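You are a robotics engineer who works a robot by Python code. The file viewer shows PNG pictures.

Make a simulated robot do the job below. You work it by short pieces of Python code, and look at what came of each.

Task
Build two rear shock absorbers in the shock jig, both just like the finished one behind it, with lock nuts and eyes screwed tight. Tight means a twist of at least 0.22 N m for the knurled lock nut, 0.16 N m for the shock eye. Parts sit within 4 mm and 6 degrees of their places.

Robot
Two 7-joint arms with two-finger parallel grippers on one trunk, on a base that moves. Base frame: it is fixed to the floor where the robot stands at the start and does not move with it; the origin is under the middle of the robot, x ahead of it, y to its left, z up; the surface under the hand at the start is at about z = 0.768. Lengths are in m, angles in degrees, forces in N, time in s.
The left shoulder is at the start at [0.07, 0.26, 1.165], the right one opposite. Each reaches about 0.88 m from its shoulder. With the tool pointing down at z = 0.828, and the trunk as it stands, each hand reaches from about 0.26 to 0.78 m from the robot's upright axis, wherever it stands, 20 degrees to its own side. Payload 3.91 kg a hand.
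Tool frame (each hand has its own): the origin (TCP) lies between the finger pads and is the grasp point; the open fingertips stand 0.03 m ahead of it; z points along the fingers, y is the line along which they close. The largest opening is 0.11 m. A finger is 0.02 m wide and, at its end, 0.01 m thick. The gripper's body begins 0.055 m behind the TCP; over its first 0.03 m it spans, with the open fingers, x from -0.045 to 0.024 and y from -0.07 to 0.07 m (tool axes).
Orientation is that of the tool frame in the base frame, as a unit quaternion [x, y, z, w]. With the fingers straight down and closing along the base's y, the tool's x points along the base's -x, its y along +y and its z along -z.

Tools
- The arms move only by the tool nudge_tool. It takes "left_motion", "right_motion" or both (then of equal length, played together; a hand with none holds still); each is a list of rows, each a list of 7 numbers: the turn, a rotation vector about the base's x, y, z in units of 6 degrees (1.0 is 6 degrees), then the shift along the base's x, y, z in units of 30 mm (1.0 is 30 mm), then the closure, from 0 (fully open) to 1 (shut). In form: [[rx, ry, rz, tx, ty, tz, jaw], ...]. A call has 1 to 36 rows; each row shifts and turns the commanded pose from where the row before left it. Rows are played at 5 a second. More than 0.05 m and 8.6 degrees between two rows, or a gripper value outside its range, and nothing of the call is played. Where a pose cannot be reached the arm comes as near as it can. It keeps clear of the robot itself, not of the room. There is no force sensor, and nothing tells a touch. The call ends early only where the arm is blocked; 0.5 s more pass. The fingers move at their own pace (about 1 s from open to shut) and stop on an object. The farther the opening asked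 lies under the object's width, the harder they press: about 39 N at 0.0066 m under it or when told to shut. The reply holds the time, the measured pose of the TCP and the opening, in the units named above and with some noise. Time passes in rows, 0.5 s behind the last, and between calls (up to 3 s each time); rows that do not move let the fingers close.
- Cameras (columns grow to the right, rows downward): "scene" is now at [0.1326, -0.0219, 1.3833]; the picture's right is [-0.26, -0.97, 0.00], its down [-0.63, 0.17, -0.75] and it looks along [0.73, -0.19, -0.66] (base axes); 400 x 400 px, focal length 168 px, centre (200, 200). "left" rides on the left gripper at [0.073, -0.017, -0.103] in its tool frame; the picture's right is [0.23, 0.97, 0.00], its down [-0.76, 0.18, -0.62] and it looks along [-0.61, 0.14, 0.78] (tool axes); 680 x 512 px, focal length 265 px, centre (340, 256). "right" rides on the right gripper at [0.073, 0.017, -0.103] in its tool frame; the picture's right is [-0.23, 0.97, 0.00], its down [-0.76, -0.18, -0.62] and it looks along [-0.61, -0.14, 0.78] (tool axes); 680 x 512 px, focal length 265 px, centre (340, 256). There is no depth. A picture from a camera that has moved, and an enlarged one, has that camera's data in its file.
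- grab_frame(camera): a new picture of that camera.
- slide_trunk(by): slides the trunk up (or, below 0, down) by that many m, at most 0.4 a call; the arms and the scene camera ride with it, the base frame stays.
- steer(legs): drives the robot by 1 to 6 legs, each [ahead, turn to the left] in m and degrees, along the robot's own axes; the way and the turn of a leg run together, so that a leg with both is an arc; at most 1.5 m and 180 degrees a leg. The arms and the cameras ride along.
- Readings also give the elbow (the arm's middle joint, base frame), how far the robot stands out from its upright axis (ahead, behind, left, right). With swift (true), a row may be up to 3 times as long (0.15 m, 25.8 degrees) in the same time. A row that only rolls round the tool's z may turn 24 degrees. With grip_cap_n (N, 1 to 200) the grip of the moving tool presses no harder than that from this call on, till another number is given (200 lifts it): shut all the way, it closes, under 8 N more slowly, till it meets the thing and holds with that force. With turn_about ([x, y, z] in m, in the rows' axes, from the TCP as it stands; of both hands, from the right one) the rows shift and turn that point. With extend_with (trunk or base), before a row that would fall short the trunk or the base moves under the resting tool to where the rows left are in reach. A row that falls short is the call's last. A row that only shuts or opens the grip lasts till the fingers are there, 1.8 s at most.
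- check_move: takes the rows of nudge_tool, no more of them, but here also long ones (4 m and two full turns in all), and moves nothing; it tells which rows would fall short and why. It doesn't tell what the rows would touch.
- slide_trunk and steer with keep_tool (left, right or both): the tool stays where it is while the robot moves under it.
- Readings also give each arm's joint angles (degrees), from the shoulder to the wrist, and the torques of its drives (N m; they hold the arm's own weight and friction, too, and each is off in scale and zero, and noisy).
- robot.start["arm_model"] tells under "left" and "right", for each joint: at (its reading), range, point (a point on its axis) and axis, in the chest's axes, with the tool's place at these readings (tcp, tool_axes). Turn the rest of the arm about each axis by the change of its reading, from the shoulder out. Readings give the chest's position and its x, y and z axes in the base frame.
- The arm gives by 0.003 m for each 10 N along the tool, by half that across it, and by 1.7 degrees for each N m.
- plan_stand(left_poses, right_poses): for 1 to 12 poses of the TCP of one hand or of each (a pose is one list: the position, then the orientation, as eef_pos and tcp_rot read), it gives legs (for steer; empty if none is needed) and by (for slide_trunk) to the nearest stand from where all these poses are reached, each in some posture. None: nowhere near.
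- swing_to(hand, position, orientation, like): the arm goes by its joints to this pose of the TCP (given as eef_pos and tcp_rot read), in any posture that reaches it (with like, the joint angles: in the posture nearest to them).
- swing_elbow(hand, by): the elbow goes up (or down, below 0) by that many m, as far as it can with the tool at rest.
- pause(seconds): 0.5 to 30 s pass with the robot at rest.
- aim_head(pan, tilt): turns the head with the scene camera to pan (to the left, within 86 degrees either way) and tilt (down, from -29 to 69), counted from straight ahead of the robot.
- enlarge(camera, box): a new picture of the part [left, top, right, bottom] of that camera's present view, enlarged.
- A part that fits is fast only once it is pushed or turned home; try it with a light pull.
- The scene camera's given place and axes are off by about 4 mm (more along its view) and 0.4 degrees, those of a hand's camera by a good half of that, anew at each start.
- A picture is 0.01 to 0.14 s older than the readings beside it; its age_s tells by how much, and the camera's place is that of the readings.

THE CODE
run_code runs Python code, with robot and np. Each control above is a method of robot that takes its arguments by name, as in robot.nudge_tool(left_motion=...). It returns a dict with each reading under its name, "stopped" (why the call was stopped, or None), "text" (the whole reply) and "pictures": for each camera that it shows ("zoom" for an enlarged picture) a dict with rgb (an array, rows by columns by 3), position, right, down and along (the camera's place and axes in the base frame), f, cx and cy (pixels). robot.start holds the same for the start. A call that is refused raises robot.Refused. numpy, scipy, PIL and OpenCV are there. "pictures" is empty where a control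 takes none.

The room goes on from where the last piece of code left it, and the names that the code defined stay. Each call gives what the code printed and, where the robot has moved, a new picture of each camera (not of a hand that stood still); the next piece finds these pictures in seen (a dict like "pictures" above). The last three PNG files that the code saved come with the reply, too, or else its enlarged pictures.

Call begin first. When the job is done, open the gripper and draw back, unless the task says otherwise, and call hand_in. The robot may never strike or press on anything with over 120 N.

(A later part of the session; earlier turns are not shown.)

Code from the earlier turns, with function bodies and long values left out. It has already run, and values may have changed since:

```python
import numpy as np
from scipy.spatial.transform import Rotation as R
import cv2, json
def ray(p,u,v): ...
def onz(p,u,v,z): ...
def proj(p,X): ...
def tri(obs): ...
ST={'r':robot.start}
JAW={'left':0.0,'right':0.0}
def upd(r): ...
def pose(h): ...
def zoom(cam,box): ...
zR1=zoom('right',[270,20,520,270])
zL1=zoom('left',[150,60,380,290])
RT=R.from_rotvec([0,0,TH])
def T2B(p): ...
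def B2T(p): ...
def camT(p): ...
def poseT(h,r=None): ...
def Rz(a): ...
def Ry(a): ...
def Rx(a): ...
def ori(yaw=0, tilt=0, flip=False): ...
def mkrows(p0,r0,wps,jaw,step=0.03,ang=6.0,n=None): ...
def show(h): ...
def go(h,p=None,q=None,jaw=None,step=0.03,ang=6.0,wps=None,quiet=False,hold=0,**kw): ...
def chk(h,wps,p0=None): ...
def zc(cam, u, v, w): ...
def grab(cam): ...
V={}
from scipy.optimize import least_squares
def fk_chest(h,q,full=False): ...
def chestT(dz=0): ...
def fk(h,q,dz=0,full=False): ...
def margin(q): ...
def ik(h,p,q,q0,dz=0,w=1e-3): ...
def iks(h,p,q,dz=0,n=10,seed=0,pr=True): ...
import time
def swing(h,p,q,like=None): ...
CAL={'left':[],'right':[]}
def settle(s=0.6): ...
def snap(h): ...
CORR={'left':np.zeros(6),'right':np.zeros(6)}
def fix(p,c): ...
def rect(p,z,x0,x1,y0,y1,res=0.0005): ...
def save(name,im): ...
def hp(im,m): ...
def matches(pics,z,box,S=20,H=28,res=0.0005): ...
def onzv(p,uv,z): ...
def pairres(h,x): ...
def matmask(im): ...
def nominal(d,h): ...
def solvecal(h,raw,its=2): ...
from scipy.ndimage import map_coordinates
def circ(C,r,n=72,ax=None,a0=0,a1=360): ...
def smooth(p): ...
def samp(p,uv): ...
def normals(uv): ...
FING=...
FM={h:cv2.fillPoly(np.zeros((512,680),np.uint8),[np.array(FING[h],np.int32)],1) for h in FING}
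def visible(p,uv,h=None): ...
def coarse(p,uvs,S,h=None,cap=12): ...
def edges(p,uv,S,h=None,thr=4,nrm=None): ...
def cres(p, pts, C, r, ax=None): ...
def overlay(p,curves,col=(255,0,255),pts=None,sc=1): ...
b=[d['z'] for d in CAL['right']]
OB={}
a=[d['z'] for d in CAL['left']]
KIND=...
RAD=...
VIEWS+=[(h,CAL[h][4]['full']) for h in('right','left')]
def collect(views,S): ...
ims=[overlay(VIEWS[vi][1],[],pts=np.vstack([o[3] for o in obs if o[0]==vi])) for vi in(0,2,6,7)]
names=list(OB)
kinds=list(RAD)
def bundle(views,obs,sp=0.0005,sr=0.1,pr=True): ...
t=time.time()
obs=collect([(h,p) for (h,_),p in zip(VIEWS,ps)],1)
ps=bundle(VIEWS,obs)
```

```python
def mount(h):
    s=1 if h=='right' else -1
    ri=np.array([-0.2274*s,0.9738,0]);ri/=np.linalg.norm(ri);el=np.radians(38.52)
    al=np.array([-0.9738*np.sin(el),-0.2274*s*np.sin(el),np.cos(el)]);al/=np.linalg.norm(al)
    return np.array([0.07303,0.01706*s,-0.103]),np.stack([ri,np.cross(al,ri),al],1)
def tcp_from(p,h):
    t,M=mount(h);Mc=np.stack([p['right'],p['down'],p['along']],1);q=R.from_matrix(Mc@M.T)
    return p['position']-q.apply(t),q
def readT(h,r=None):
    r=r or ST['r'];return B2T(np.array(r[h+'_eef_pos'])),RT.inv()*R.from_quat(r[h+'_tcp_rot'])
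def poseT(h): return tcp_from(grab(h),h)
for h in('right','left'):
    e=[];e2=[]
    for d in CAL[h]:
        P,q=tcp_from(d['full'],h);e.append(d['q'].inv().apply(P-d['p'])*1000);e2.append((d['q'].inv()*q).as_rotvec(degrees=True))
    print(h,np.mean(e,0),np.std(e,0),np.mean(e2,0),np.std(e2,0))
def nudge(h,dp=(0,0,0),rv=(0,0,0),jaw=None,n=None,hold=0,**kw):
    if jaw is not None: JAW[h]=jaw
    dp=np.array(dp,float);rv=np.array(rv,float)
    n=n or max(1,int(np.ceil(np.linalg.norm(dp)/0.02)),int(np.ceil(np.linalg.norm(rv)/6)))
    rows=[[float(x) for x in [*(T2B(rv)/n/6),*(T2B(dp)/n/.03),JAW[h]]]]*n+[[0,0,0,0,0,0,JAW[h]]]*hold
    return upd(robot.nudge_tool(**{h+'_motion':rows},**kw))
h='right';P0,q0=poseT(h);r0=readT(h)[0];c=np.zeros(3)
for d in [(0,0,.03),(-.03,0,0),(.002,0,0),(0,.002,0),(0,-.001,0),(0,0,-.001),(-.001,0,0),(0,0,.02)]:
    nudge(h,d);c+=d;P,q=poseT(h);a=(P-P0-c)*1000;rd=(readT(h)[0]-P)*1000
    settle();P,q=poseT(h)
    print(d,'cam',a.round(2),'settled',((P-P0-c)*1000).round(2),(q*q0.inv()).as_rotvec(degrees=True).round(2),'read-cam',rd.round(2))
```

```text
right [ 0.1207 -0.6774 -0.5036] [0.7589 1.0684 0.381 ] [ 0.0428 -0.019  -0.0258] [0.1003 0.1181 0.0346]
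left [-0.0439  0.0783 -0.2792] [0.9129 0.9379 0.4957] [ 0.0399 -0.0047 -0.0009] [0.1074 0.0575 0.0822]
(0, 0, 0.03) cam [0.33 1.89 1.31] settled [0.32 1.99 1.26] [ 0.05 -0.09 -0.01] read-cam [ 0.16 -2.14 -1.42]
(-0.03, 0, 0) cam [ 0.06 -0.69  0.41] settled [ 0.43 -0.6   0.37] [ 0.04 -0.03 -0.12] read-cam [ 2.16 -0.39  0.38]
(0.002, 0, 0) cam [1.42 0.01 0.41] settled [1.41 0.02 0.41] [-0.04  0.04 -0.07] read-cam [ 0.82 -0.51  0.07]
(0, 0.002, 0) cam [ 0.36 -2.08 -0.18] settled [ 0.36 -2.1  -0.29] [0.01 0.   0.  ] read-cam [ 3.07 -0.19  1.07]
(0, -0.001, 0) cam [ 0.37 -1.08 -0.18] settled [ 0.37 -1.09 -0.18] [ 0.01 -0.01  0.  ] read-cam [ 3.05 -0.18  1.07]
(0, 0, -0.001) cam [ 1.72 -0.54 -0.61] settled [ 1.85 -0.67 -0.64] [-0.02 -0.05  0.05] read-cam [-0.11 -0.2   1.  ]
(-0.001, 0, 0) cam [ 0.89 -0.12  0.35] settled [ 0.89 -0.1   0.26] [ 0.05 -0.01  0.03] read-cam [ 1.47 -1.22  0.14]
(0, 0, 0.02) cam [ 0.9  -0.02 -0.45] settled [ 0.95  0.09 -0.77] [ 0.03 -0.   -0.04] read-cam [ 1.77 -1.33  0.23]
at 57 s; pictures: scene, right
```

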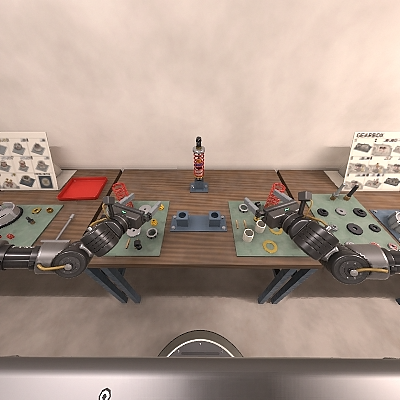

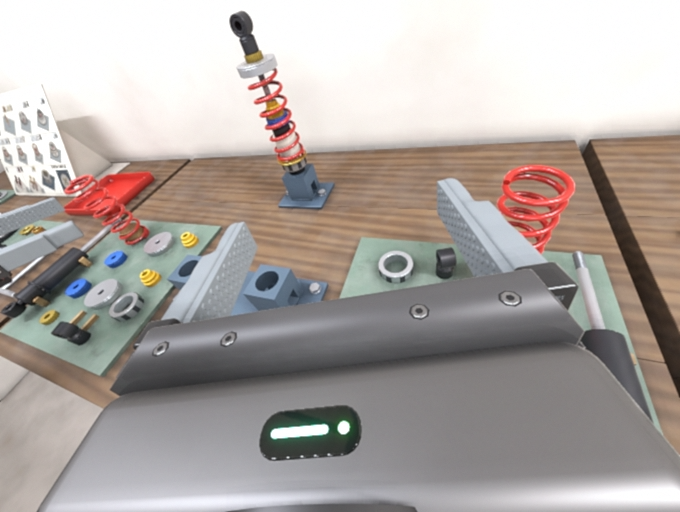

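```python
def grab_raw(cam): return camT(robot.grab_frame(camera=cam)['pictures'][cam])
def fx(p,cam):
    q=fix(p,CORR[cam]) if cam in CORR else dict(p);q['cam']=cam;return q
def grab(cam): return fx(grab_raw(cam),cam)
def zc(cam,u,v,w):
    W,H=(400,400) if cam=='scene' else (680,512)
    h=w*H/W;l=min(max(u-w/2,0),W-w);t=min(max(v-h/2,0),H-h)
    return fx(camT(zoom(cam,[l,t,l+w,t+h])),cam)
def zat(cam,X,size,g=None):
    g=g or grab(cam);u,v=proj(g,X);w=size*g['f']/((np.array(X)-g['position'])@g['along'])
    return zc(cam,u,v,min(max(w,50 if cam=='scene' else 100),400 if cam=='scene' else 680))
def poseT(h):
    p,q=tcp_from(grab_raw(h),h);p2,q2=readT(h)
    return 0.65*p+0.35*p2,q
def fitc(pics,C,rs,ax=None,S=3,fixr=False,fixz=False,its=3,arc=None,pr=True,dz=None):
    C=np.array(C,float);rs=list(rs);dz=dz or [0]*len(rs);a=np.array([0,0,1.]) if ax is None else np.array(ax,float)
    for it in range(its):
        ob=[]
        for p in pics:
            k=p['f']/np.linalg.norm(C-p['position'])/1000;uvs=[proj(p,circ(C+a*z_,r,ax=ax)) for r,z_ in zip(rs,dz)]
            d=coarse(p,uvs,(S if it==0 else 1.0)*k,p.get('cam')) if S>0 else 0
            for j,uv in enumerate(uvs):
                e=edges(p,uv+d,max(1.5,(0.9 if it==0 else 0.5)*k),p.get('cam'))
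                if len(e)>5: ob.append((p,j,e))
        def f(x):
            return np.r_[np.concatenate([cres(p,e,x[:3]+a*dz[j],x[3+j],ax) for p,j,e in ob]),(x[3:]-rs)*(1e6 if fixr else 1),(x[2]-C[2])*(1e6 if fixz else 0)]
        s=least_squares(f,np.r_[C,rs],loss='soft_l1',f_scale=0.4,x_scale=0.001);C=s.x[:3];rs=list(s.x[3:])
    if pr: print('fit',C,(np.array(rs)*2000).round(2),'n',len(s.fun),'med',np.median(np.abs(s.fun)).round(2))
    return C,rs
PV=[dict(p,cam=h) for (h,_),p in zip(VIEWS,ps)]
R2a=fx(V['R2a'],'right');R2b=fx(V['R2b'],'right')
print('R eye',tri([(PV[0],44,207),(PV[4],159,150),(R2a,214,103)]))
print('R tip',tri([(PV[4],235,433),(R2b,447,462),(PV[3],674,332)]))
print('R bodytop',tri([(PV[4],209,333),(R2b,333,200),(PV[2],540,204),(PV[0],162,431)]))
print('L eye',tri([(PV[6],663,199),(PV[10],502,181)]))
L2=fx(V['L2'],'left')
print('L tip',tri([(PV[10],445,436),(L2,404,249),(fx(CAL['left'][4]['full'],'left'),37,242)]))
print('L bodytop',tri([(PV[10],466,347),(PV[8],108,187),(L2,434,184)]))
fr=[fx(d['full'],'right') for d in CAL['right']];fl=[fx(d['full'],'left') for d in CAL['left']]
JR=fitc([PV[3],fr[2],fx(V['R2'],'right'),fl[2]],tri([(PV[3],64,433),(fr[2],138,195)])[0],[0.0165])
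JL=fitc([PV[9],fl[2],L2,fr[2]],tri([(PV[9],592,430),(fl[2],537,191)])[0],[0.0165])
```

```text
R eye (array([ 0.5521, -0.407 ,  0.8001]), [array([-0.7,  0.1]), array([ 0.1, -0.8]), array([1.5, 2.5])])
R tip (array([ 0.7901, -0.4064,  0.7926]), [array([ 0.4, -0.6]), array([ 1.5, -0.8]), array([ 2.5, -1. ])])
R bodytop (array([ 0.6883, -0.407 ,  0.7926]), [array([-0.4, -0.3]), array([-0.2,  0.9]), array([-0.5,  0.3]), array([0.3, 0.1])])
L eye (array([0.5526, 0.433 , 0.7921]), [array([-0. ,  0.2]), array([-0. , -0.1])])
L tip (array([0.7916, 0.4324, 0.7908]), [array([0.3, 0.5]), array([-1.5, -0.1]), array([-3.1,  0.7])])
L bodytop (array([0.6892, 0.4329, 0.7909]), [array([-0.1, -2. ]), array([-2. ,  0.9]), array([-0.9,  1.5])])
fit [ 0.675  -0.0587  0.8209] [31.62] n 284 med 0.48
fit [0.6763 0.0785 0.8176] [32.2] n 224 med 0.16
at 57 s; pictures: none, as the robot has not moved
```

```python
def go(h,p=None,q=None,jaw=None,step=0.03,ang=6.0,wps=None,quiet=False,hold=0,fine=0,**kw):
    if jaw is not None: JAW[h]=jaw
    p0,r0=poseT(h)
    wps=wps or [(p,q)]
    pt=[w[0] for w in wps if w[0] is not None]; qt=[w[1] for w in wps if w[1] is not None]
    pt=np.array(pt[-1]) if pt else p0; qt=qt[-1] if qt else r0
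    rows=mkrows(p0,r0,wps,JAW[h],step,ang)+[[0,0,0,0,0,0,JAW[h]]]*hold
    for i in range(0,len(rows),36):
        r=upd(robot.nudge_tool(**{h+'_motion':rows[i:i+36]},**kw))
        if r.get('stopped'): break
    if not quiet:
        pe,re=poseT(h)
        print('  err mm',((pe-pt)*1000).round(1),'deg',(re*qt.inv()).as_rotvec(degrees=True).round(2))
        show(h)
    return r
go('left',[0.58,0.27,1.0],ori(-30,70,True))
wps=[([0.69,-0.07,0.92],ori(40,50,True))]
chk('right',wps);go('right',wps=wps);settle()
zj=zat('right',[0.675,-0.059,0.81],0.09);zj2=zat('right',[0.676,0.078,0.81],0.09)
```

```text
err mm [ 0.3  1.5 -2.6] deg [-0.14 -0.18  0.09]
left p [0.5803 0.2715 0.9974] z [ 0.816 -0.469 -0.338] y [-0.499 -0.867  0.001] w 0.1097 q [89.9, 74.7, -114.8, 138.2, 5.4, -34.2, -99.1] t 57.9
every row is in reach
  err mm [-0.5 -0.1  2.6] deg [-0.   -0.5   0.14]
right p [ 0.6895 -0.0701  0.9226] z [ 0.591  0.494 -0.638] y [ 0.645 -0.764  0.006] w 0.1102 q [98.3, 28.1, -119.7, 108.0, -19.5, -28.9, -64.3] t 60.2
at 61 s; pictures: scene, right, left, 134_zoom.png, 136_zoom.png
```

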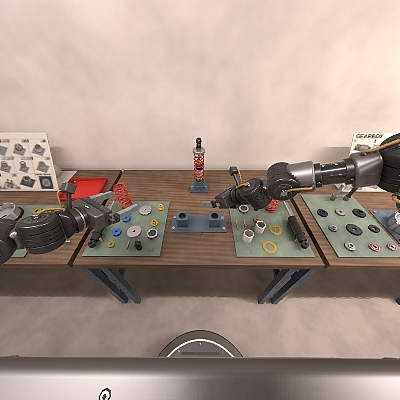

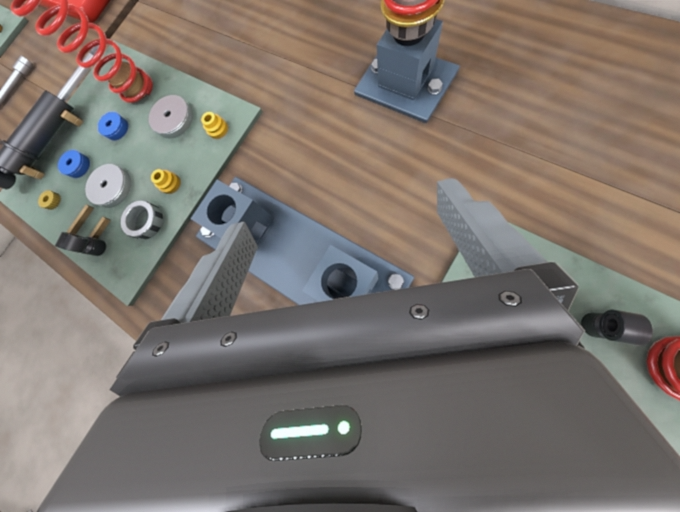

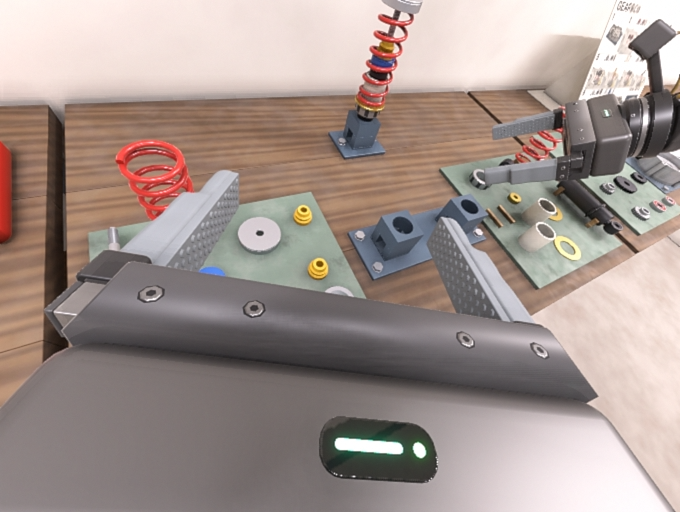

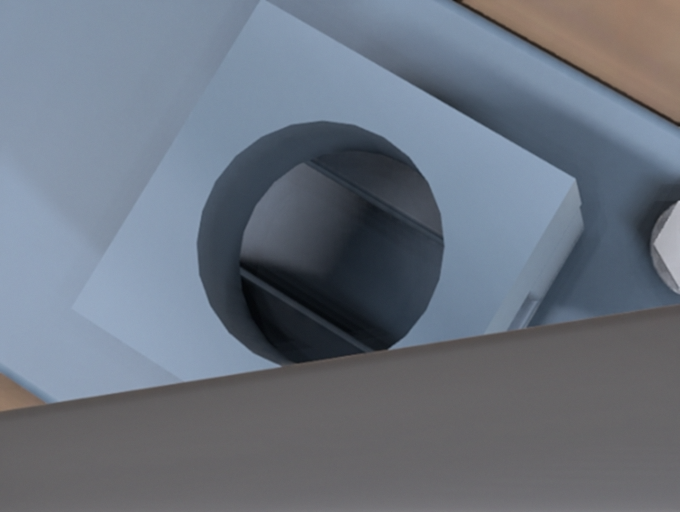

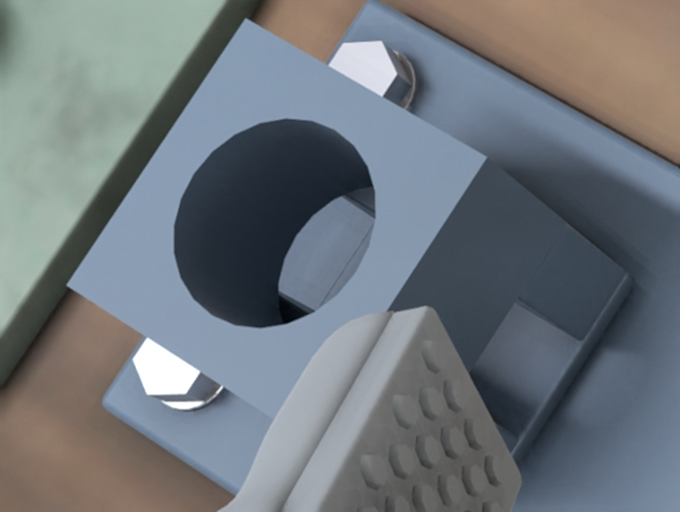

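```python
zl=zat('left',[0.676,0.078,0.81],0.12);zl2=zat('left',[0.675,-0.059,0.81],0.12)
JR=fitc([zj,zl2,PV[3],fr[2],fx(V['R2'],'right'),fl[2]],[0.675,-0.0587,0.819],[0.016])
JL=fitc([zj2,zl,PV[9],fl[2],L2,fr[2]],[0.676,0.0785,0.819],[0.016])
print(tri([(zj2,247,18),(zl,0,0)][:1]+[(PV[9],548,396)]))
for u,v in[(247,18),(486,157),(67,287)]: print(onz(zj2,u,v,0.819))
for u,v in[(263,-2),(577,178),(73,308)]: print(onz(zj,u,v,0.819))
g=zc('left',580,110,220)
save('a.png',np.vstack([np.hstack([overlay(zj,[circ(JR[0],JR[1][0])]),overlay(zl2,[circ(JR[0],JR[1][0])])]),np.hstack([overlay(zj2,[circ(JL[0],JL[1][0])]),overlay(zl,[circ(JL[0],JL[1][0])])])]))
save('b.png',g['rgb'])
```

```text
fit [ 0.675  -0.0582  0.8217] [32.09] n 397 med 0.76
fit [0.675  0.0817 0.8219] [32.15] n 400 med 0.33
(array([0.6993, 0.1059, 0.8216]), [array([ 0.9, -1.8]), array([0.1, 0.5])])
[0.6993 0.1083 0.819 ]
[0.6991 0.06   0.819 ]
[0.6505 0.1082 0.819 ]
[ 0.6993 -0.0335  0.819 ]
[ 0.6993 -0.082   0.819 ]
[ 0.6508 -0.0336  0.819 ]
at 61 s; pictures: a.png, b.png
```

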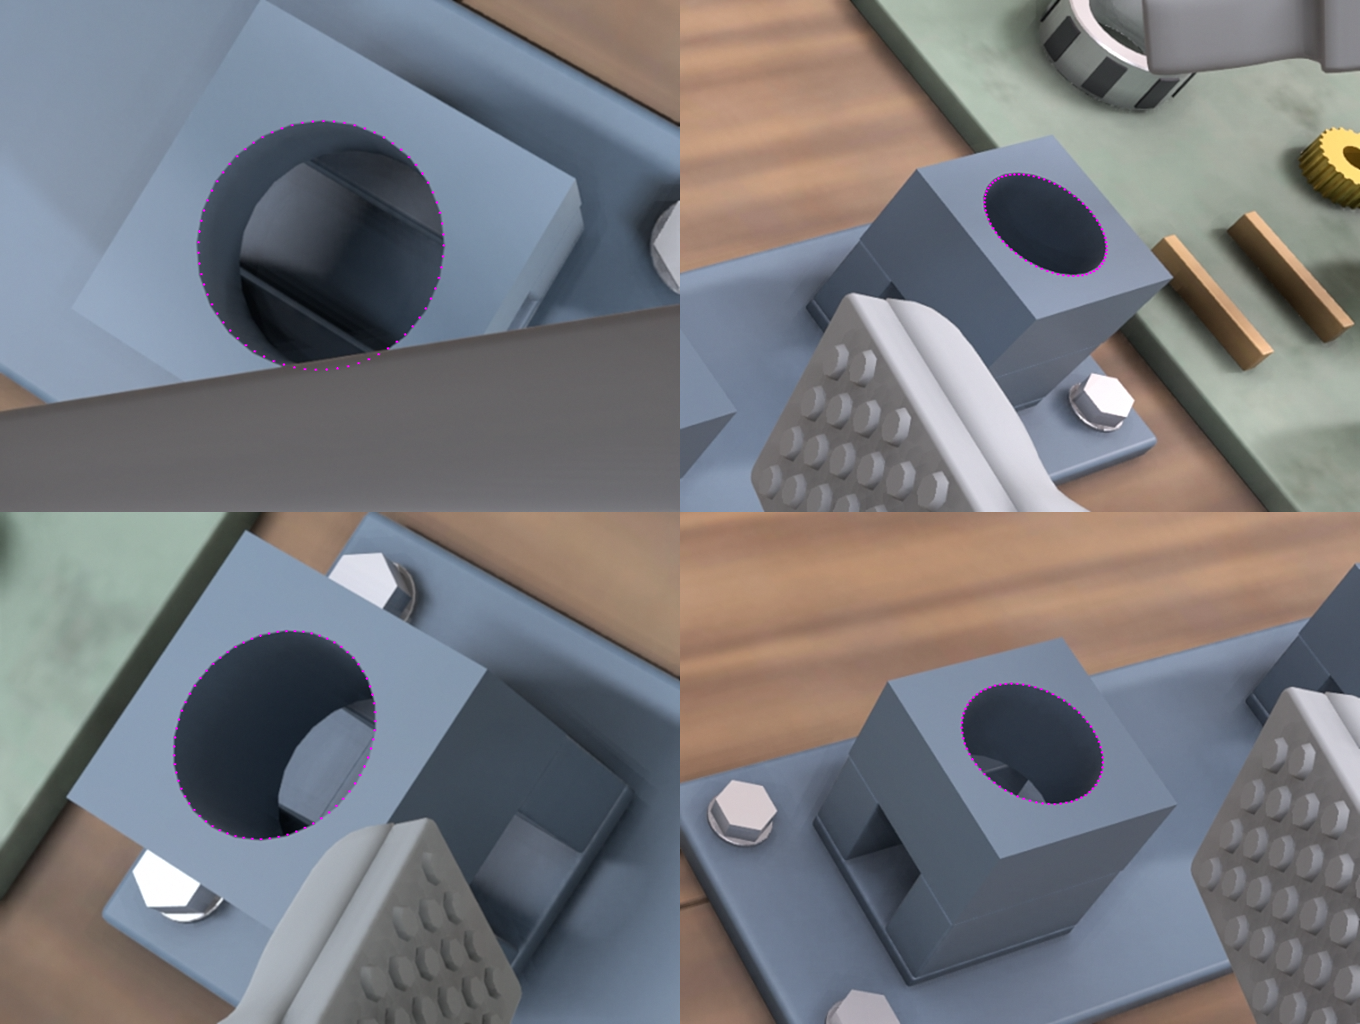

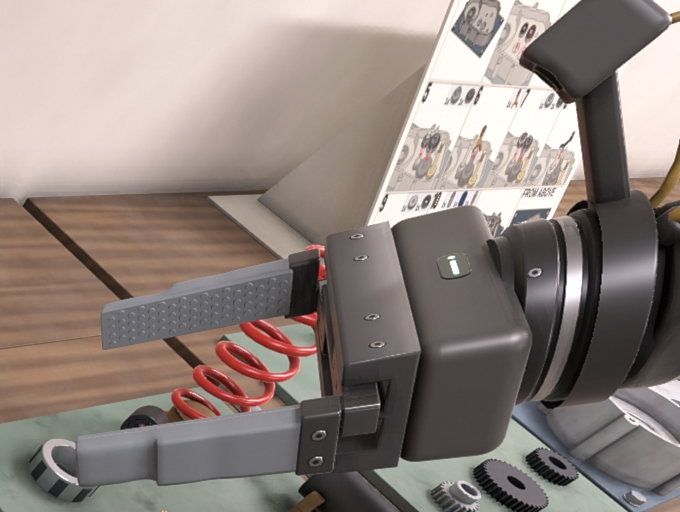

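```python
JRc=np.array([0.675,-0.0582,0.8218]);JLc=np.array([0.675,0.0818,0.8218])
wps=[([0.64,-0.15,1.0],ori(20,35,True)),([0.63,-0.407,0.99],ori(0,0,True)),([0.64,-0.407,0.88],ori(0,0,True))]
chk('right',wps);go('right',wps=wps,jaw=0.4);settle()
z1=zc('right',340,140,400)
```

```text
every row is in reach
  err mm [-2.1  0.2 -0.7] deg [-0.04  0.33 -0.19]
right p [ 0.6379 -0.4068  0.8793] z [-0.006 -0.001 -1.   ] y [-0.003 -1.     0.001] w 0.066 q [106.6, 42.8, -127.1, 86.8, -65.3, 13.6, -46.8] t 65.5
at 66 s; pictures: scene, right, 150_zoom.png
```

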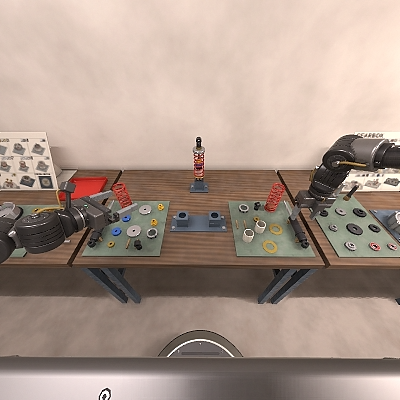

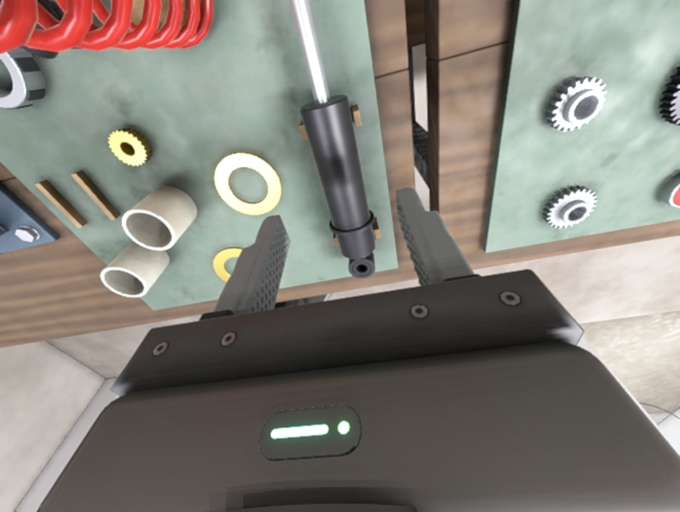

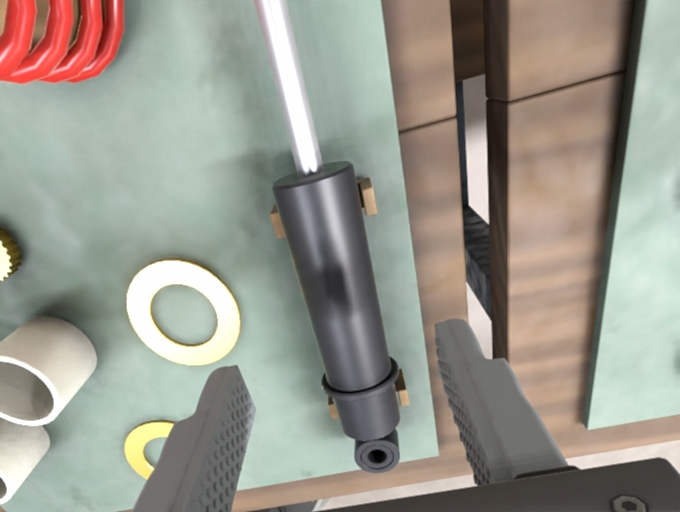

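```python
def sil(p,A,a,r,s0,s1,n=20):
    A=np.array(A,float);a=np.array(a,float);a/=np.linalg.norm(a)
    w=p['position']-A;w=w-a*(w@a);d=np.linalg.norm(w);e1=w/d;e2=np.cross(a,e1);c=r/d;s=np.sqrt(1-c*c)
    return [A+r*(c*e1+sg*s*e2)+np.outer(np.linspace(s0,s1,n),a) for sg in(1,-1)]
def siledges(p,A,a,r,s0,s1,S,n=25,sides=(0,1),thr=4):
    out=[]
    for i,L in enumerate(sil(p,A,a,r,s0,s1,n)):
        if i not in sides: continue
        uv=proj(p,L);t=uv[-1]-uv[0];t/=np.linalg.norm(t);nr=np.tile([t[1],-t[0]],(len(uv),1))
        k=p['f']/np.linalg.norm(L.mean(0)-p['position'])/1000
        out.append(edges(p,uv,max(1.5,S*k),p.get('cam'),nrm=nr,thr=thr))
    return np.vstack(out)
def sres(p,e,A,a,r):
    a=np.array(a)/np.linalg.norm(a)
    d=p['along']+np.outer((e[:,0]-p['cx'])/p['f'],p['right'])+np.outer((e[:,1]-p['cy'])/p['f'],p['down'])
    n=np.cross(d,a);n/=np.linalg.norm(n,axis=1,keepdims=True)
    return (np.abs(n@(A-p['position']))-r)*1000
def fitcyl(pics,A,a,segs,S=2.0,fixdir=False,fixr=False,pr=True,its=3):
    # segs: (r,s0,s1)
    A=np.array(A,float);a=np.array(a,float);a/=np.linalg.norm(a);rs=[s[0] for s in segs]
    for it in range(its):
        e1=np.cross(a,[0,1,0]) if abs(a[1])<0.9 else np.cross(a,[0,0,1]);e1/=np.linalg.norm(e1);e2=np.cross(a,e1)
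        ob=[(p,j,siledges(p,A,a,rs[j],s[1],s[2],S if it==0 else max(0.6,S/2/it))) for p in pics for j,s in enumerate(segs)];ob=[o for o in ob if len(o[2])>2]
        def f(x): return np.r_[np.concatenate([sres(p,e,A+x[0]*e1+x[1]*e2,a+x[2]*e1+x[3]*e2,x[4+j]) for p,j,e in ob]),x[2:4]*(1e5 if fixdir else 0.1),(x[4:]-rs)*(1e6 if fixr else 1),x[:2]*5]
        s=least_squares(f,np.r_[0,0,0,0,rs],loss='soft_l1',f_scale=0.15,x_scale=0.001);x=s.x
        A=A+x[0]*e1+x[1]*e2;a=a+x[2]*e1+x[3]*e2;a/=np.linalg.norm(a);rs=list(x[4:])
    if pr: print('cyl',A,a,(np.array(rs)*2000).round(2),'n',[len(o[2]) for o in ob],'med',np.median(np.abs(s.fun)).round(2))
    return A,a,rs
A,a_,rs=fitcyl([z1,R2a,R2b,PV[2],PV[0]],[0.64,-0.407,0.792],[1,0,0],[(0.0155,-0.025,0.025),(0.005,0.055,0.125)])
ze=zat('right',[0.56,-0.407,0.795],0.09)
E=fitc([ze,R2a],[0.552,-0.407,0.800],[0.005,0.0135],S=2)
for x,r_ in[(0.6885,0.015),(0.603,0.018),(0.572,0.015)]: fitc([z1,R2a if x<0.62 else R2b],[x,-0.407,0.792],[r_],ax=[1,0,0],S=2)
cv=[circ([x,A[1],A[2]],r_,ax=[1,0,0]) for x,r_ in[(0.6885,rs[0]),(0.603,0.018),(0.572,rs[0])]]+[circ(E[0],r_) for r_ in E[1]]+sil(z1,A,a_,rs[0],-.06,.05)+[np.array([[0.792,A[1],A[2]]])]
save('a.png',np.vstack([np.hstack([overlay(z1,cv),overlay(ze,cv)]),np.hstack([overlay(R2a,cv),overlay(R2b,cv)])]))
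```

```text
cyl [ 0.64   -0.4077  0.7909] [ 1.      0.0007 -0.0071] [30.76  9.74] n [14, 19, 32, 50, 50, 44, 47, 24] med 0.1
fit [ 0.5507 -0.4088  0.7981] [10.24 25.78] n 155 med 0.57
fit [ 0.6879 -0.4063  0.7929] [33.87] n 65 med 0.56
fit [ 0.6026 -0.4093  0.792 ] [35.49] n 78 med 0.34
fit [ 0.5706 -0.4095  0.7923] [30.89] n 66 med 0.23
at 66 s; pictures: a.png
```

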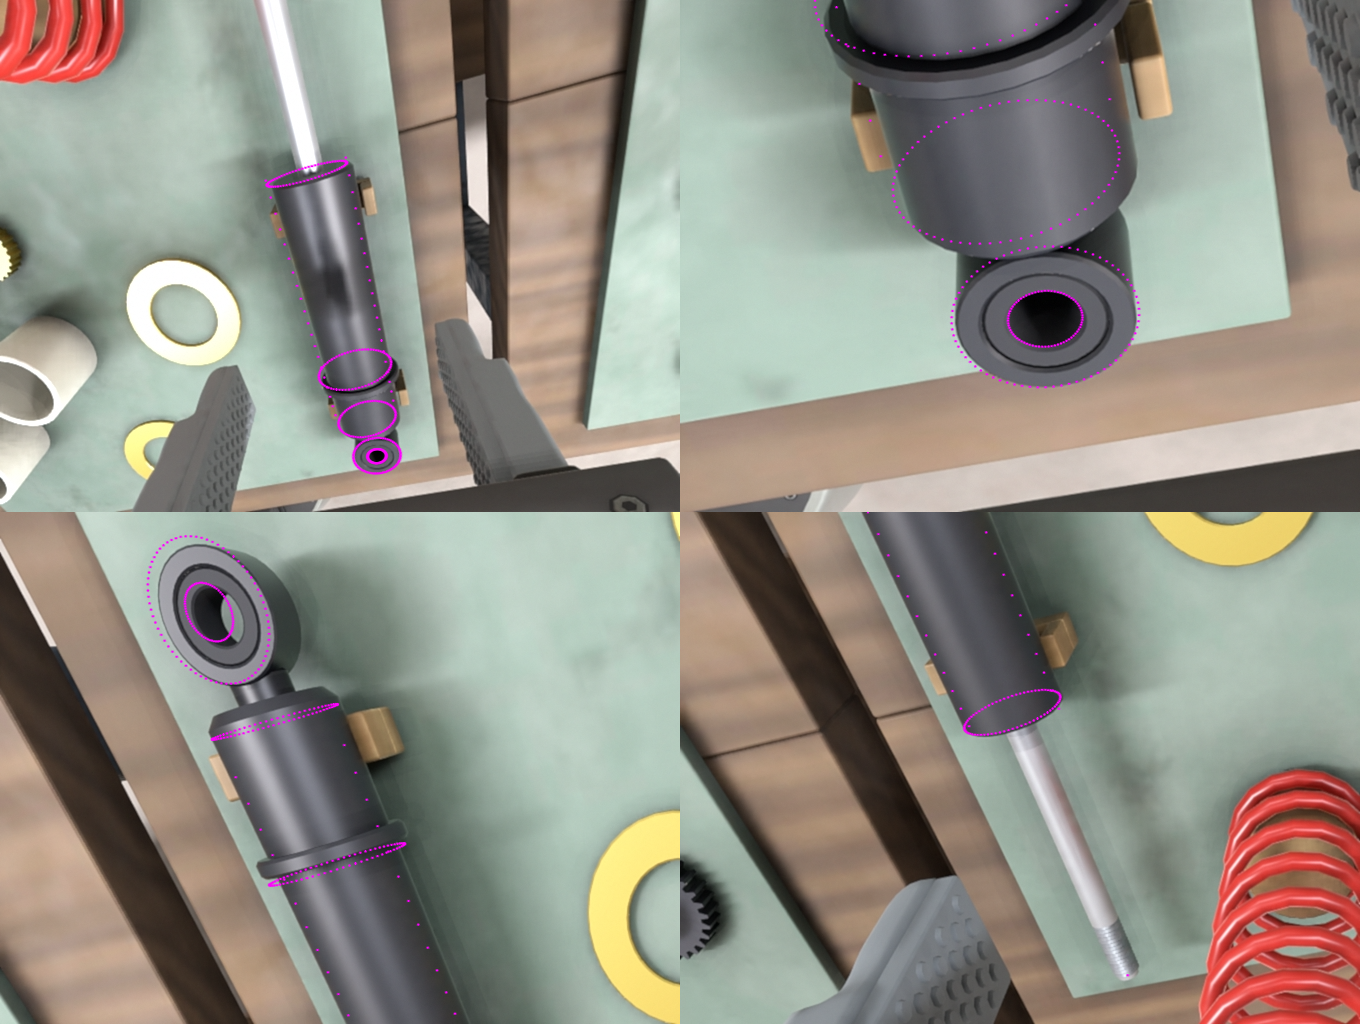

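```python
def grip(h,jaw,cap=None):
    JAW[h]=jaw;kw={} if cap is None else dict(grip_cap_n=cap)
    r=upd(robot.nudge_tool(**{h+'_motion':[[0,0,0,0,0,0,float(jaw)]]*2},**kw));print('  width',r[h+'_grip_width']);return r
go('right',[0.642,-0.408,0.805],ori(0,0,True),step=0.015)
grip('right',1.0);settle();show('right')
```

```text
err mm [1.2 1.2 0.4] deg [-0.11 -0.   -0.22]
right p [ 0.6432 -0.4068  0.8054] z [ 0.    -0.002 -1.   ] y [-0.004 -1.     0.002] w 0.066 q [96.4, 41.7, -124.4, 81.0, -60.8, 9.1, -49.4] t 67.7
  width 0.0316
right p [ 0.6434 -0.4083  0.8049] z [-0.001  0.002 -1.   ] y [-0.003 -1.    -0.002] w 0.0316 q [96.3, 41.8, -124.4, 80.8, -60.7, 9.2, -49.7] t 69.3
at 69 s; pictures: scene, right
```

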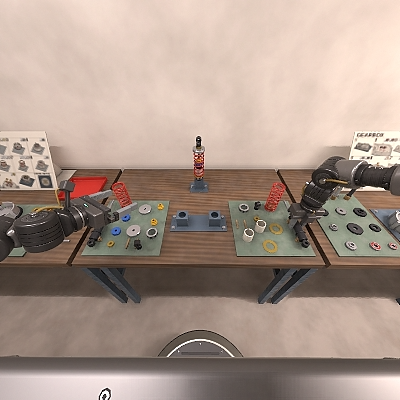

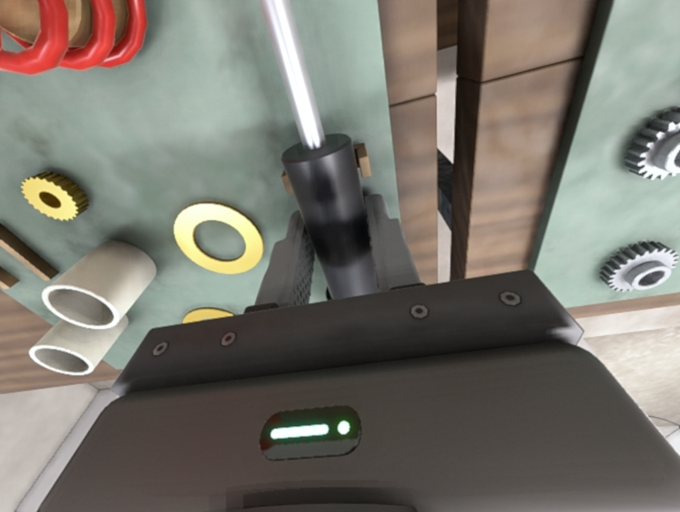

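```python
go('right',[0.642,-0.408,0.86],None,step=0.01,quiet=True)
go('right',[0.642,-0.40,1.0],ori(0,0,True))
wps=[([0.64,-0.28,1.0],ori(10,45,True)),([0.65,-0.17,0.99],ori(10,80,True)),([0.661,-0.058,0.96],ori(0,90,True)),([0.661,-0.058,0.88],ori(0,90,True))]
chk('right',wps)
for z in(0.96,0.88):
  for dz in(0,0.1,-0.1):
    print(z,dz);iks('right',[0.661,-0.058,z],ori(0,90,True),dz=dz,n=8)
```

```text
err mm [ 0.6  0.4 -1.7] deg [ 0.25 -0.15 -0.06]
right p [ 0.6426 -0.3996  0.9983] z [ 0.003  0.004 -1.   ] y [-0.001 -1.    -0.004] w 0.0316 q [119.6, 41.4, -125.3, 86.9, -76.3, 22.5, -48.4] t 73.1
right hand would fall short: row 2, 3, 4 (row 2: the arm can't take that pose from this posture; short by 0.031 m and 10.0 degrees; another posture of the arm reaches the last pose; with extend_with the robot looks for a place from which the rows are in reach)
0.96 0
    [ 15.  -7. -45. 112.  53. -29. 155.] margin 16.0 elbow [ 0.27 -0.19  0.81]
    [  81.   13. -109.  113.  -44. -109.  -29.] margin 6.0 elbow [ 0.52 -0.31  1.1 ]
0.96 0.1
    [  76.    5. -123.   99.  -48. -109.   -9.] margin 6.0 elbow [ 0.52 -0.26  1.16]
    [  5.  -8. -36. 100.  38. -13. 166.] margin 6.0 elbow [ 0.21 -0.19  0.9 ]
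0.96 -0.1
    [  81.   19.  -91.  121.  -37. -106.  -53.] margin 9.0 elbow [ 0.51 -0.35  1.  ]
    [ 25. -15. -43. 120.  67. -40. 133.] margin 8.0 elbow [ 0.32 -0.14  0.75]
0.88 0
    [  7.  -7. -39. 103.  41. -17. 164.] margin 8.0 elbow [ 0.22 -0.19  0.8 ]
    [  78.    7. -121.  102.  -48. -109.  -13.] margin 6.0 elbow [ 0.52 -0.28  1.07]
0.88 0.1
    [  71.   -3. -134.   84.  -52. -105.    6.] margin 10.0 elbow [ 0.5  -0.22  1.12]
    [  21.    6.  -70.   81.   65.  -17. -165.] margin 7.0 elbow [ 0.3  -0.27  0.91]
    [  1. -13. -25.  87.  26.   2. 169.] margin 3.0 elbow [ 0.19 -0.16  0.9 ]
0.88 -0.1
    [ 17.  -8. -45. 114.  56. -32. 151.] margin 15.0 elbow [ 0.28 -0.19  0.72]
    [  81.   14. -106.  115.  -43. -108.  -33.] margin 7.0 elbow [ 0.52 -0.32  1.  ]
at 73 s; pictures: scene, right
```

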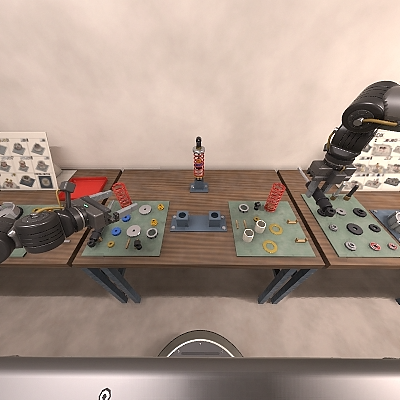

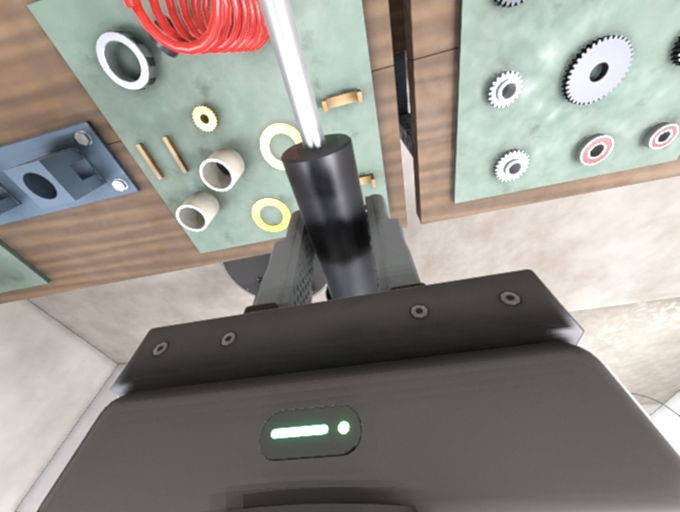

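```python
def iks_at(h,p,q,bx=0,by=0,bh=0,dz=0,**kw):
    c,_=chestT();c=c*[1,1,0]
    p2=Rz(-bh).apply(np.array(p)-c-[bx,by,0])+c
    return iks(h,p2,Rz(-bh)*q,dz=dz,**kw)
for b in[(-0.1,0,0,0),(-0.2,0,0,0),(-0.15,0,0,0.1),(-0.1,0.15,0,0),(-0.15,0,20,0),(-0.15,0,-20,0)]:
    print(b);iks_at('right',[0.661,-0.058,0.9],ori(0,90,True),*b,n=8)
```

```text
(-0.1, 0, 0, 0)
    [  46.    9.  -84.   81.   67.  -43. -156.] margin 16.0 elbow [ 0.43 -0.29  0.91]
    [  90.   -2. -137.   87.  -38.  -87.   -5.] margin 10.0 elbow [ 0.53 -0.23  1.14]
    [ 19. -12. -27.  87.  31. -16. 168.] margin 4.0 elbow [ 0.3  -0.16  0.83]
(-0.2, 0, 0, 0)
    [  61.    6.  -99.   57.   45.  -46. -116.] margin 29.0 elbow [ 0.48 -0.27  0.98]
    [ 33. -19.  -9.  63.  18.  -6. 167.] margin 4.0 elbow [ 0.37 -0.13  0.89]
(-0.15, 0, 0, 0.1)
    [  49.    2.  -97.   48.   55.  -36. -121.] margin 25.0 elbow [ 0.43 -0.24  1.01]
    [ 24. -20.  -4.  59.  12.   8. 164.] margin 3.0 elbow [ 0.32 -0.12  0.96]
(-0.1, 0.15, 0, 0)
    [  41.   30.  -75.   95.   54.  -38. -147.] margin 25.0 elbow [ 0.38 -0.42  0.91]
    [  32.   26.  -59.   96.   46.  -33. -155.] margin 17.0 elbow [ 0.35 -0.4   0.88]
    [ 14.  -9.   1.  98.   2. -22. 170.] margin 2.0 elbow [ 0.27 -0.2   0.81]
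(-0.15, 0, 20, 0)
    [  88.   25. -130.   96.  -53.  -96.    4.] margin 17.0 elbow [ 0.5  -0.4   1.13]
    [ 15.  -6.  -3.  99.  26. -20. 165.] margin 7.0 elbow [ 0.28 -0.22  0.81]
    [  30.   25.  -55.   94.   66.  -37. -168.] margin 4.0 elbow [ 0.34 -0.4   0.87]
(-0.15, 0, -20, 0)
    [  60.  -19. -104.   39.   36.  -37. -109.] margin 4.0 elbow [ 0.45 -0.11  0.99]
at 73 s; pictures: none, as the robot has not moved
```

```python
r=upd(robot.steer(legs=[[-0.18,0]]));print(r['robot x, y, heading'],chestT());show('right');show('left')
wps=[([0.58,-0.28,1.02],ori(10,45,True)),([0.63,-0.17,1.0],ori(10,80,True)),([0.661,-0.058,0.96],ori(0,90,True)),([0.661,-0.058,0.88],ori(0,90,True))]
chk('right',wps)
```

```text
[-0.0956, 0.0301, -15.7] (array([-0.1013, -0.002 ,  1.1657]), array([[ 1.    , -0.0035, -0.001 ],
       [ 0.0035,  1.    , -0.0003],
       [ 0.0009,  0.0003,  1.    ]]))
right p [ 0.4628 -0.3984  0.9989] z [ 0.004 -0.006 -1.   ] y [ 0.001 -1.     0.006] w 0.0316 q [119.6, 41.2, -125.4, 87.0, -76.5, 22.2, -48.2] t 75.0
left p [0.4003 0.2718 0.9987] z [ 0.817 -0.467 -0.338] y [-0.496 -0.868  0.001] w 0.1097 q [93.7, 74.2, -119.2, 138.1, 6.5, -34.1, -98.8] t 75.0
every row is in reach
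at 75 s; pictures: scene, right, left
```

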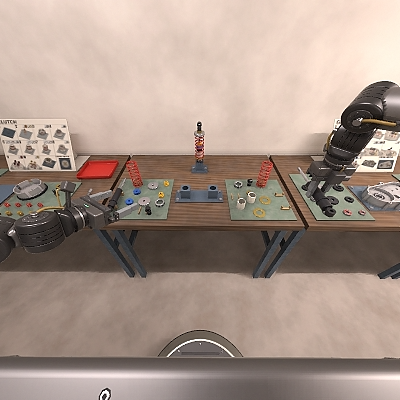

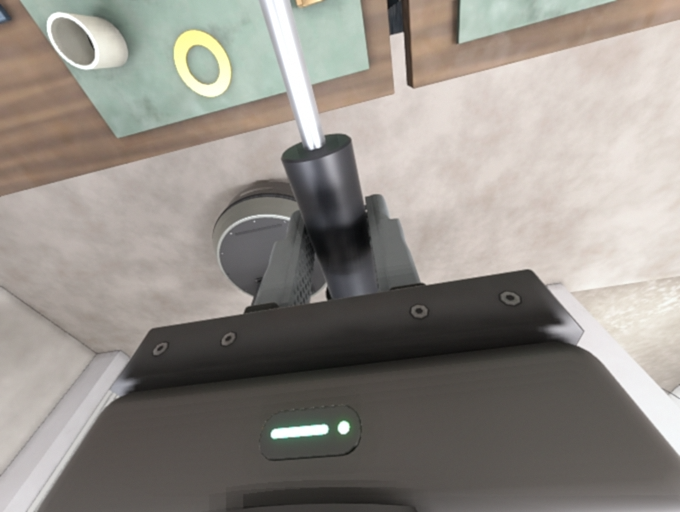

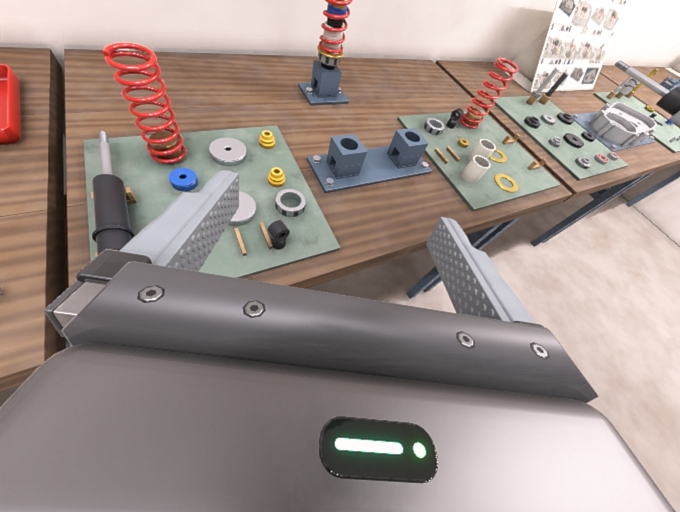

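```python
go('right',wps=wps[:3])
wl=[([0.55,0.22,1.0],ori(-45,75,True)),([0.64,0.15,0.93],ori(-70,75,True))]
rr=chk('left',wl)
if 'every row' in rr['text']: go('left',wps=wl)
settle()
zs=zat('scene',[0.675,-0.058,0.88],0.25);zl=zat('left',[0.675,-0.058,0.87],0.25)
```

```text
err mm [ 2.  -1.9 -0.1] deg [-0.06  0.23  0.32]
right p [ 0.663  -0.0599  0.9599] z [ 1.     0.006 -0.004] y [ 0.006 -1.     0.001] w 0.0316 q [86.1, 8.7, -127.2, 76.6, 24.7, -70.2, -76.4] t 79.3
every row is in reach
  err mm [-0.8  1.7  0.9] deg [-0.14  0.08  0.11]
left p [0.6392 0.1517 0.9309] z [ 0.332 -0.908 -0.257] y [-0.939 -0.344  0.002] w 0.1097 q [79.9, 29.4, -110.8, 55.5, 12.5, 41.1, -93.9] t 82.2
at 83 s; pictures: scene, right, left, 189_zoom.png, 191_zoom.png
```

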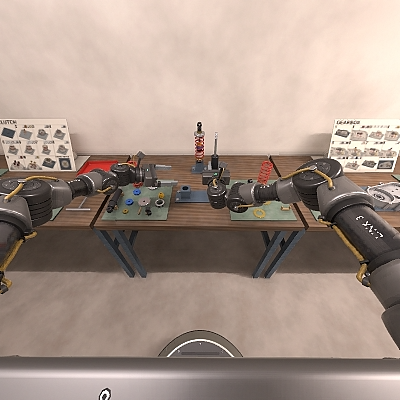

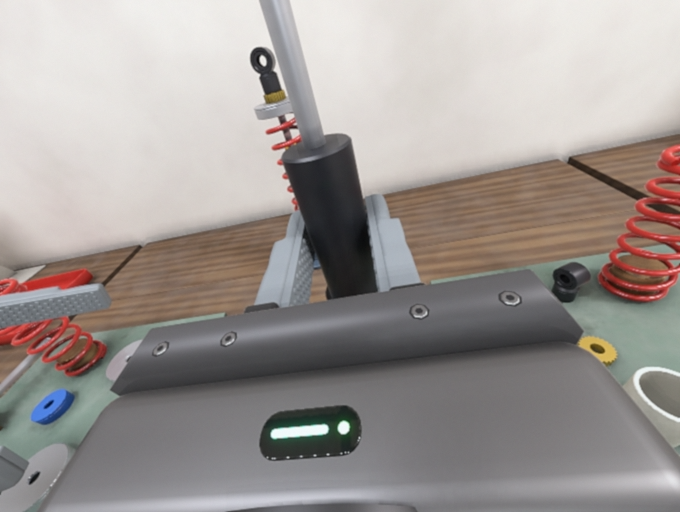

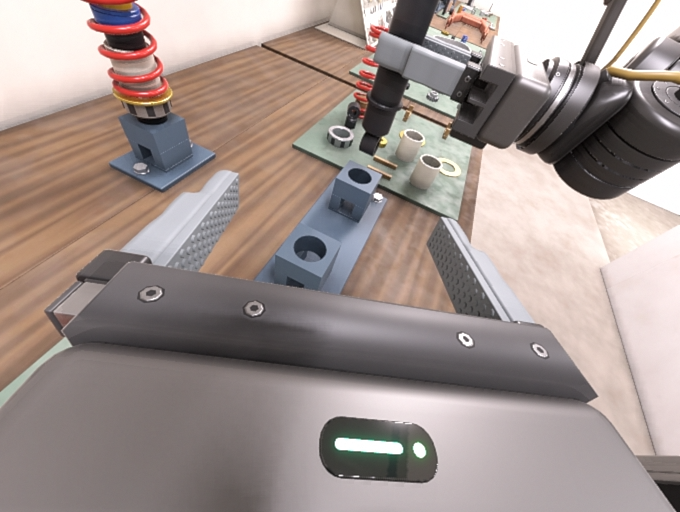

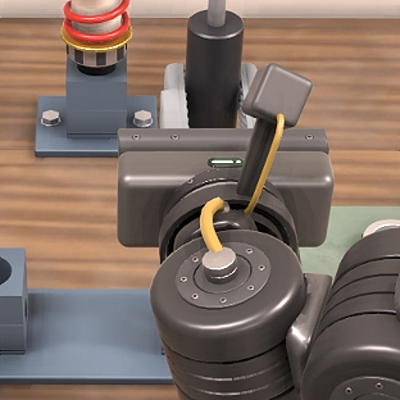

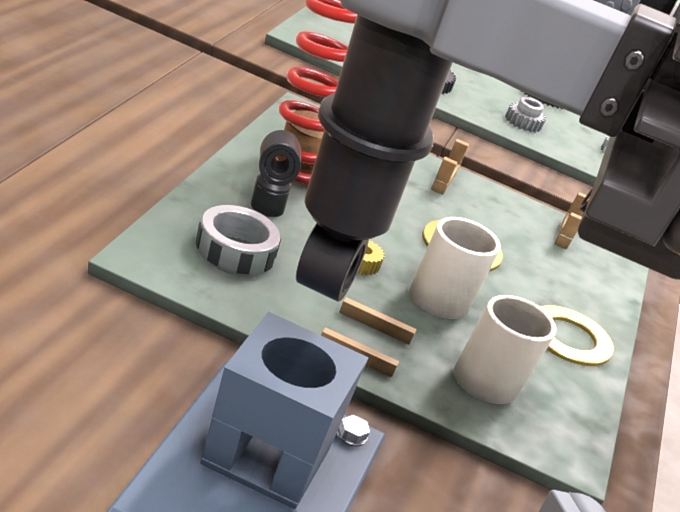

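```python
def onplane(p,u,v,n,d):
    o,r_=ray(p,u,v);n=np.array(n,float);return o+r_*(d-o@n)/(r_@n)
gl=grab('left')
for uv in[(600,197),(572,185),(556,168),(490,147),(455,135)]: print(uv,onplane(gl,*uv,[0,1,0],-0.058),onplane(gl,*uv,[0,1,0],-0.1))
def anchor(p,C,rs,S=3,pr=True):
    # shift the camera so that a known circle falls in its place
    C=np.array(C,float);X,_=fitc([p],C,rs,S=S,fixr=True,fixz=True,pr=False)
    if pr: print('  anchor shift mm',((C-X)*1000).round(2))
    q=dict(p);q['position']=p['position']+(C-X);return q,C-X
def shifted(p,d): q=dict(p);q['position']=p['position']+d;return q
zl=zat('left',[0.675,-0.058,0.87],0.2);zl,d=anchor(zl,JRc,[0.01605])
zl3=shifted(zat('left',[0.675,-0.058,0.95],0.2),d)
zr=zc('right',315,120,330)
P,q=poseT('right');A0=P+q.apply([0,0,0.014])
A,a_,rs=fitcyl([zl,zl3,zr],A0,[0,0,1],[(0.0154,-0.07,-0.047),(0.0154,-0.036,-0.015),(0.0154,0.015,0.04),(0.0049,0.05,0.09)],S=3)
print('bottom',A+a_*(-0.1),'tcp',P)
cv=lambda p:sil(p,A,a_,0.0154,-0.07,0.045)+sil(p,A,a_,0.0049,0.05,0.1)+[circ(JRc,.016)]
save('a.png',np.hstack([overlay(p,cv(p)) for p in(zl,zr)]))
```

```text
(600, 197) [ 0.4503 -0.058   0.9135] [ 0.4246 -0.1     0.8975]
(572, 185) [ 0.4779 -0.058   0.9132] [ 0.4562 -0.1     0.8971]
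(556, 168) [ 0.5012 -0.058   0.9211] [ 0.4829 -0.1     0.9061]
(490, 147) [ 0.5634 -0.058   0.9146] [ 0.554  -0.1     0.8987]
(455, 135) [ 0.5988 -0.058   0.9117] [ 0.5945 -0.1     0.8954]
  anchor shift mm [-1.18 -1.09  0.  ]
cyl [ 0.6768 -0.0589  0.959 ] [0.0077 0.0052 1.    ] [31.44 31.49 31.26  9.58] n [46, 29, 44, 41, 31, 49, 47] med 0.06
bottom [ 0.676  -0.0594  0.8591] tcp [ 0.6636 -0.0585  0.9591]
at 83 s; pictures: a.png
```

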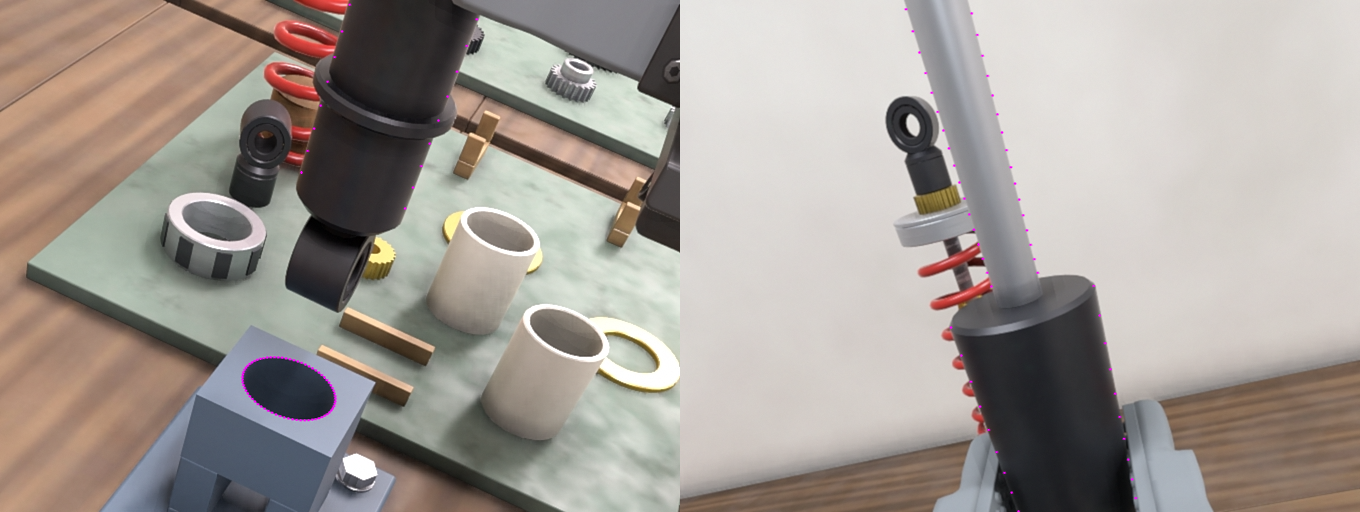

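```python
def meas_damper(h,o,Jc,off=0.0135,name='a.png'):
    P,q=poseT(h);A0=P+q.apply([0,0,off]);g=grab(o)
    z1=zat(o,(Jc+A0)/2-[0,0,0.01],0.2,g);z1,d=anchor(z1,Jc,[0.01605],S=2.5)
    z2=shifted(zat(o,A0+[0,0,0.04],0.2,g),d);zr=zc(h,340,120,330)
    lo=max(-0.07,Jc[2]+0.012-A0[2]);segs=[(0.0156,-0.036,-0.015),(0.0156,0.015,0.04),(0.0048,0.05,0.1)]
    if lo<-0.052: segs.append((0.0156,lo,-0.047))
    A,a_,rs=fitcyl([z1,z2,zr],A0,[0,0,1],segs,S=3)
    B=A+a_*(Jc[2]-A[2]);print('axis at hole top minus hole, mm',((B-Jc)*1000).round(2),'tcp',P,'tilt',np.degrees(a_[:2]).round(2))
    cv=lambda p:sil(p,A,a_,0.0156,-0.07,0.045)+sil(p,A,a_,0.0048,0.05,0.1)+[circ(Jc,.016)]
    save(name,np.hstack([overlay(p,cv(p)) for p in(z1,zr)]));return A,a_
nudge('right',[-0.0018,0.0007,-0.052],[0.3,-0.44,-0.3],n=6);settle()
A,a_=meas_damper('right','left',JRc)
```

```text
anchor shift mm [-1.89  1.95  0.  ]
cyl [ 0.6746 -0.0582  0.9074] [-0.0051 -0.0022  1.    ] [31.85 31.71  9.78 31.73] n [27, 7, 46, 28, 47, 31, 32, 47, 40] med 0.05
axis at hole top minus hole, mm [-0.02  0.22  0.  ] tcp [ 0.6606 -0.0581  0.9073] tilt [-0.29 -0.12]
at 86 s; pictures: scene, right, a.png
```

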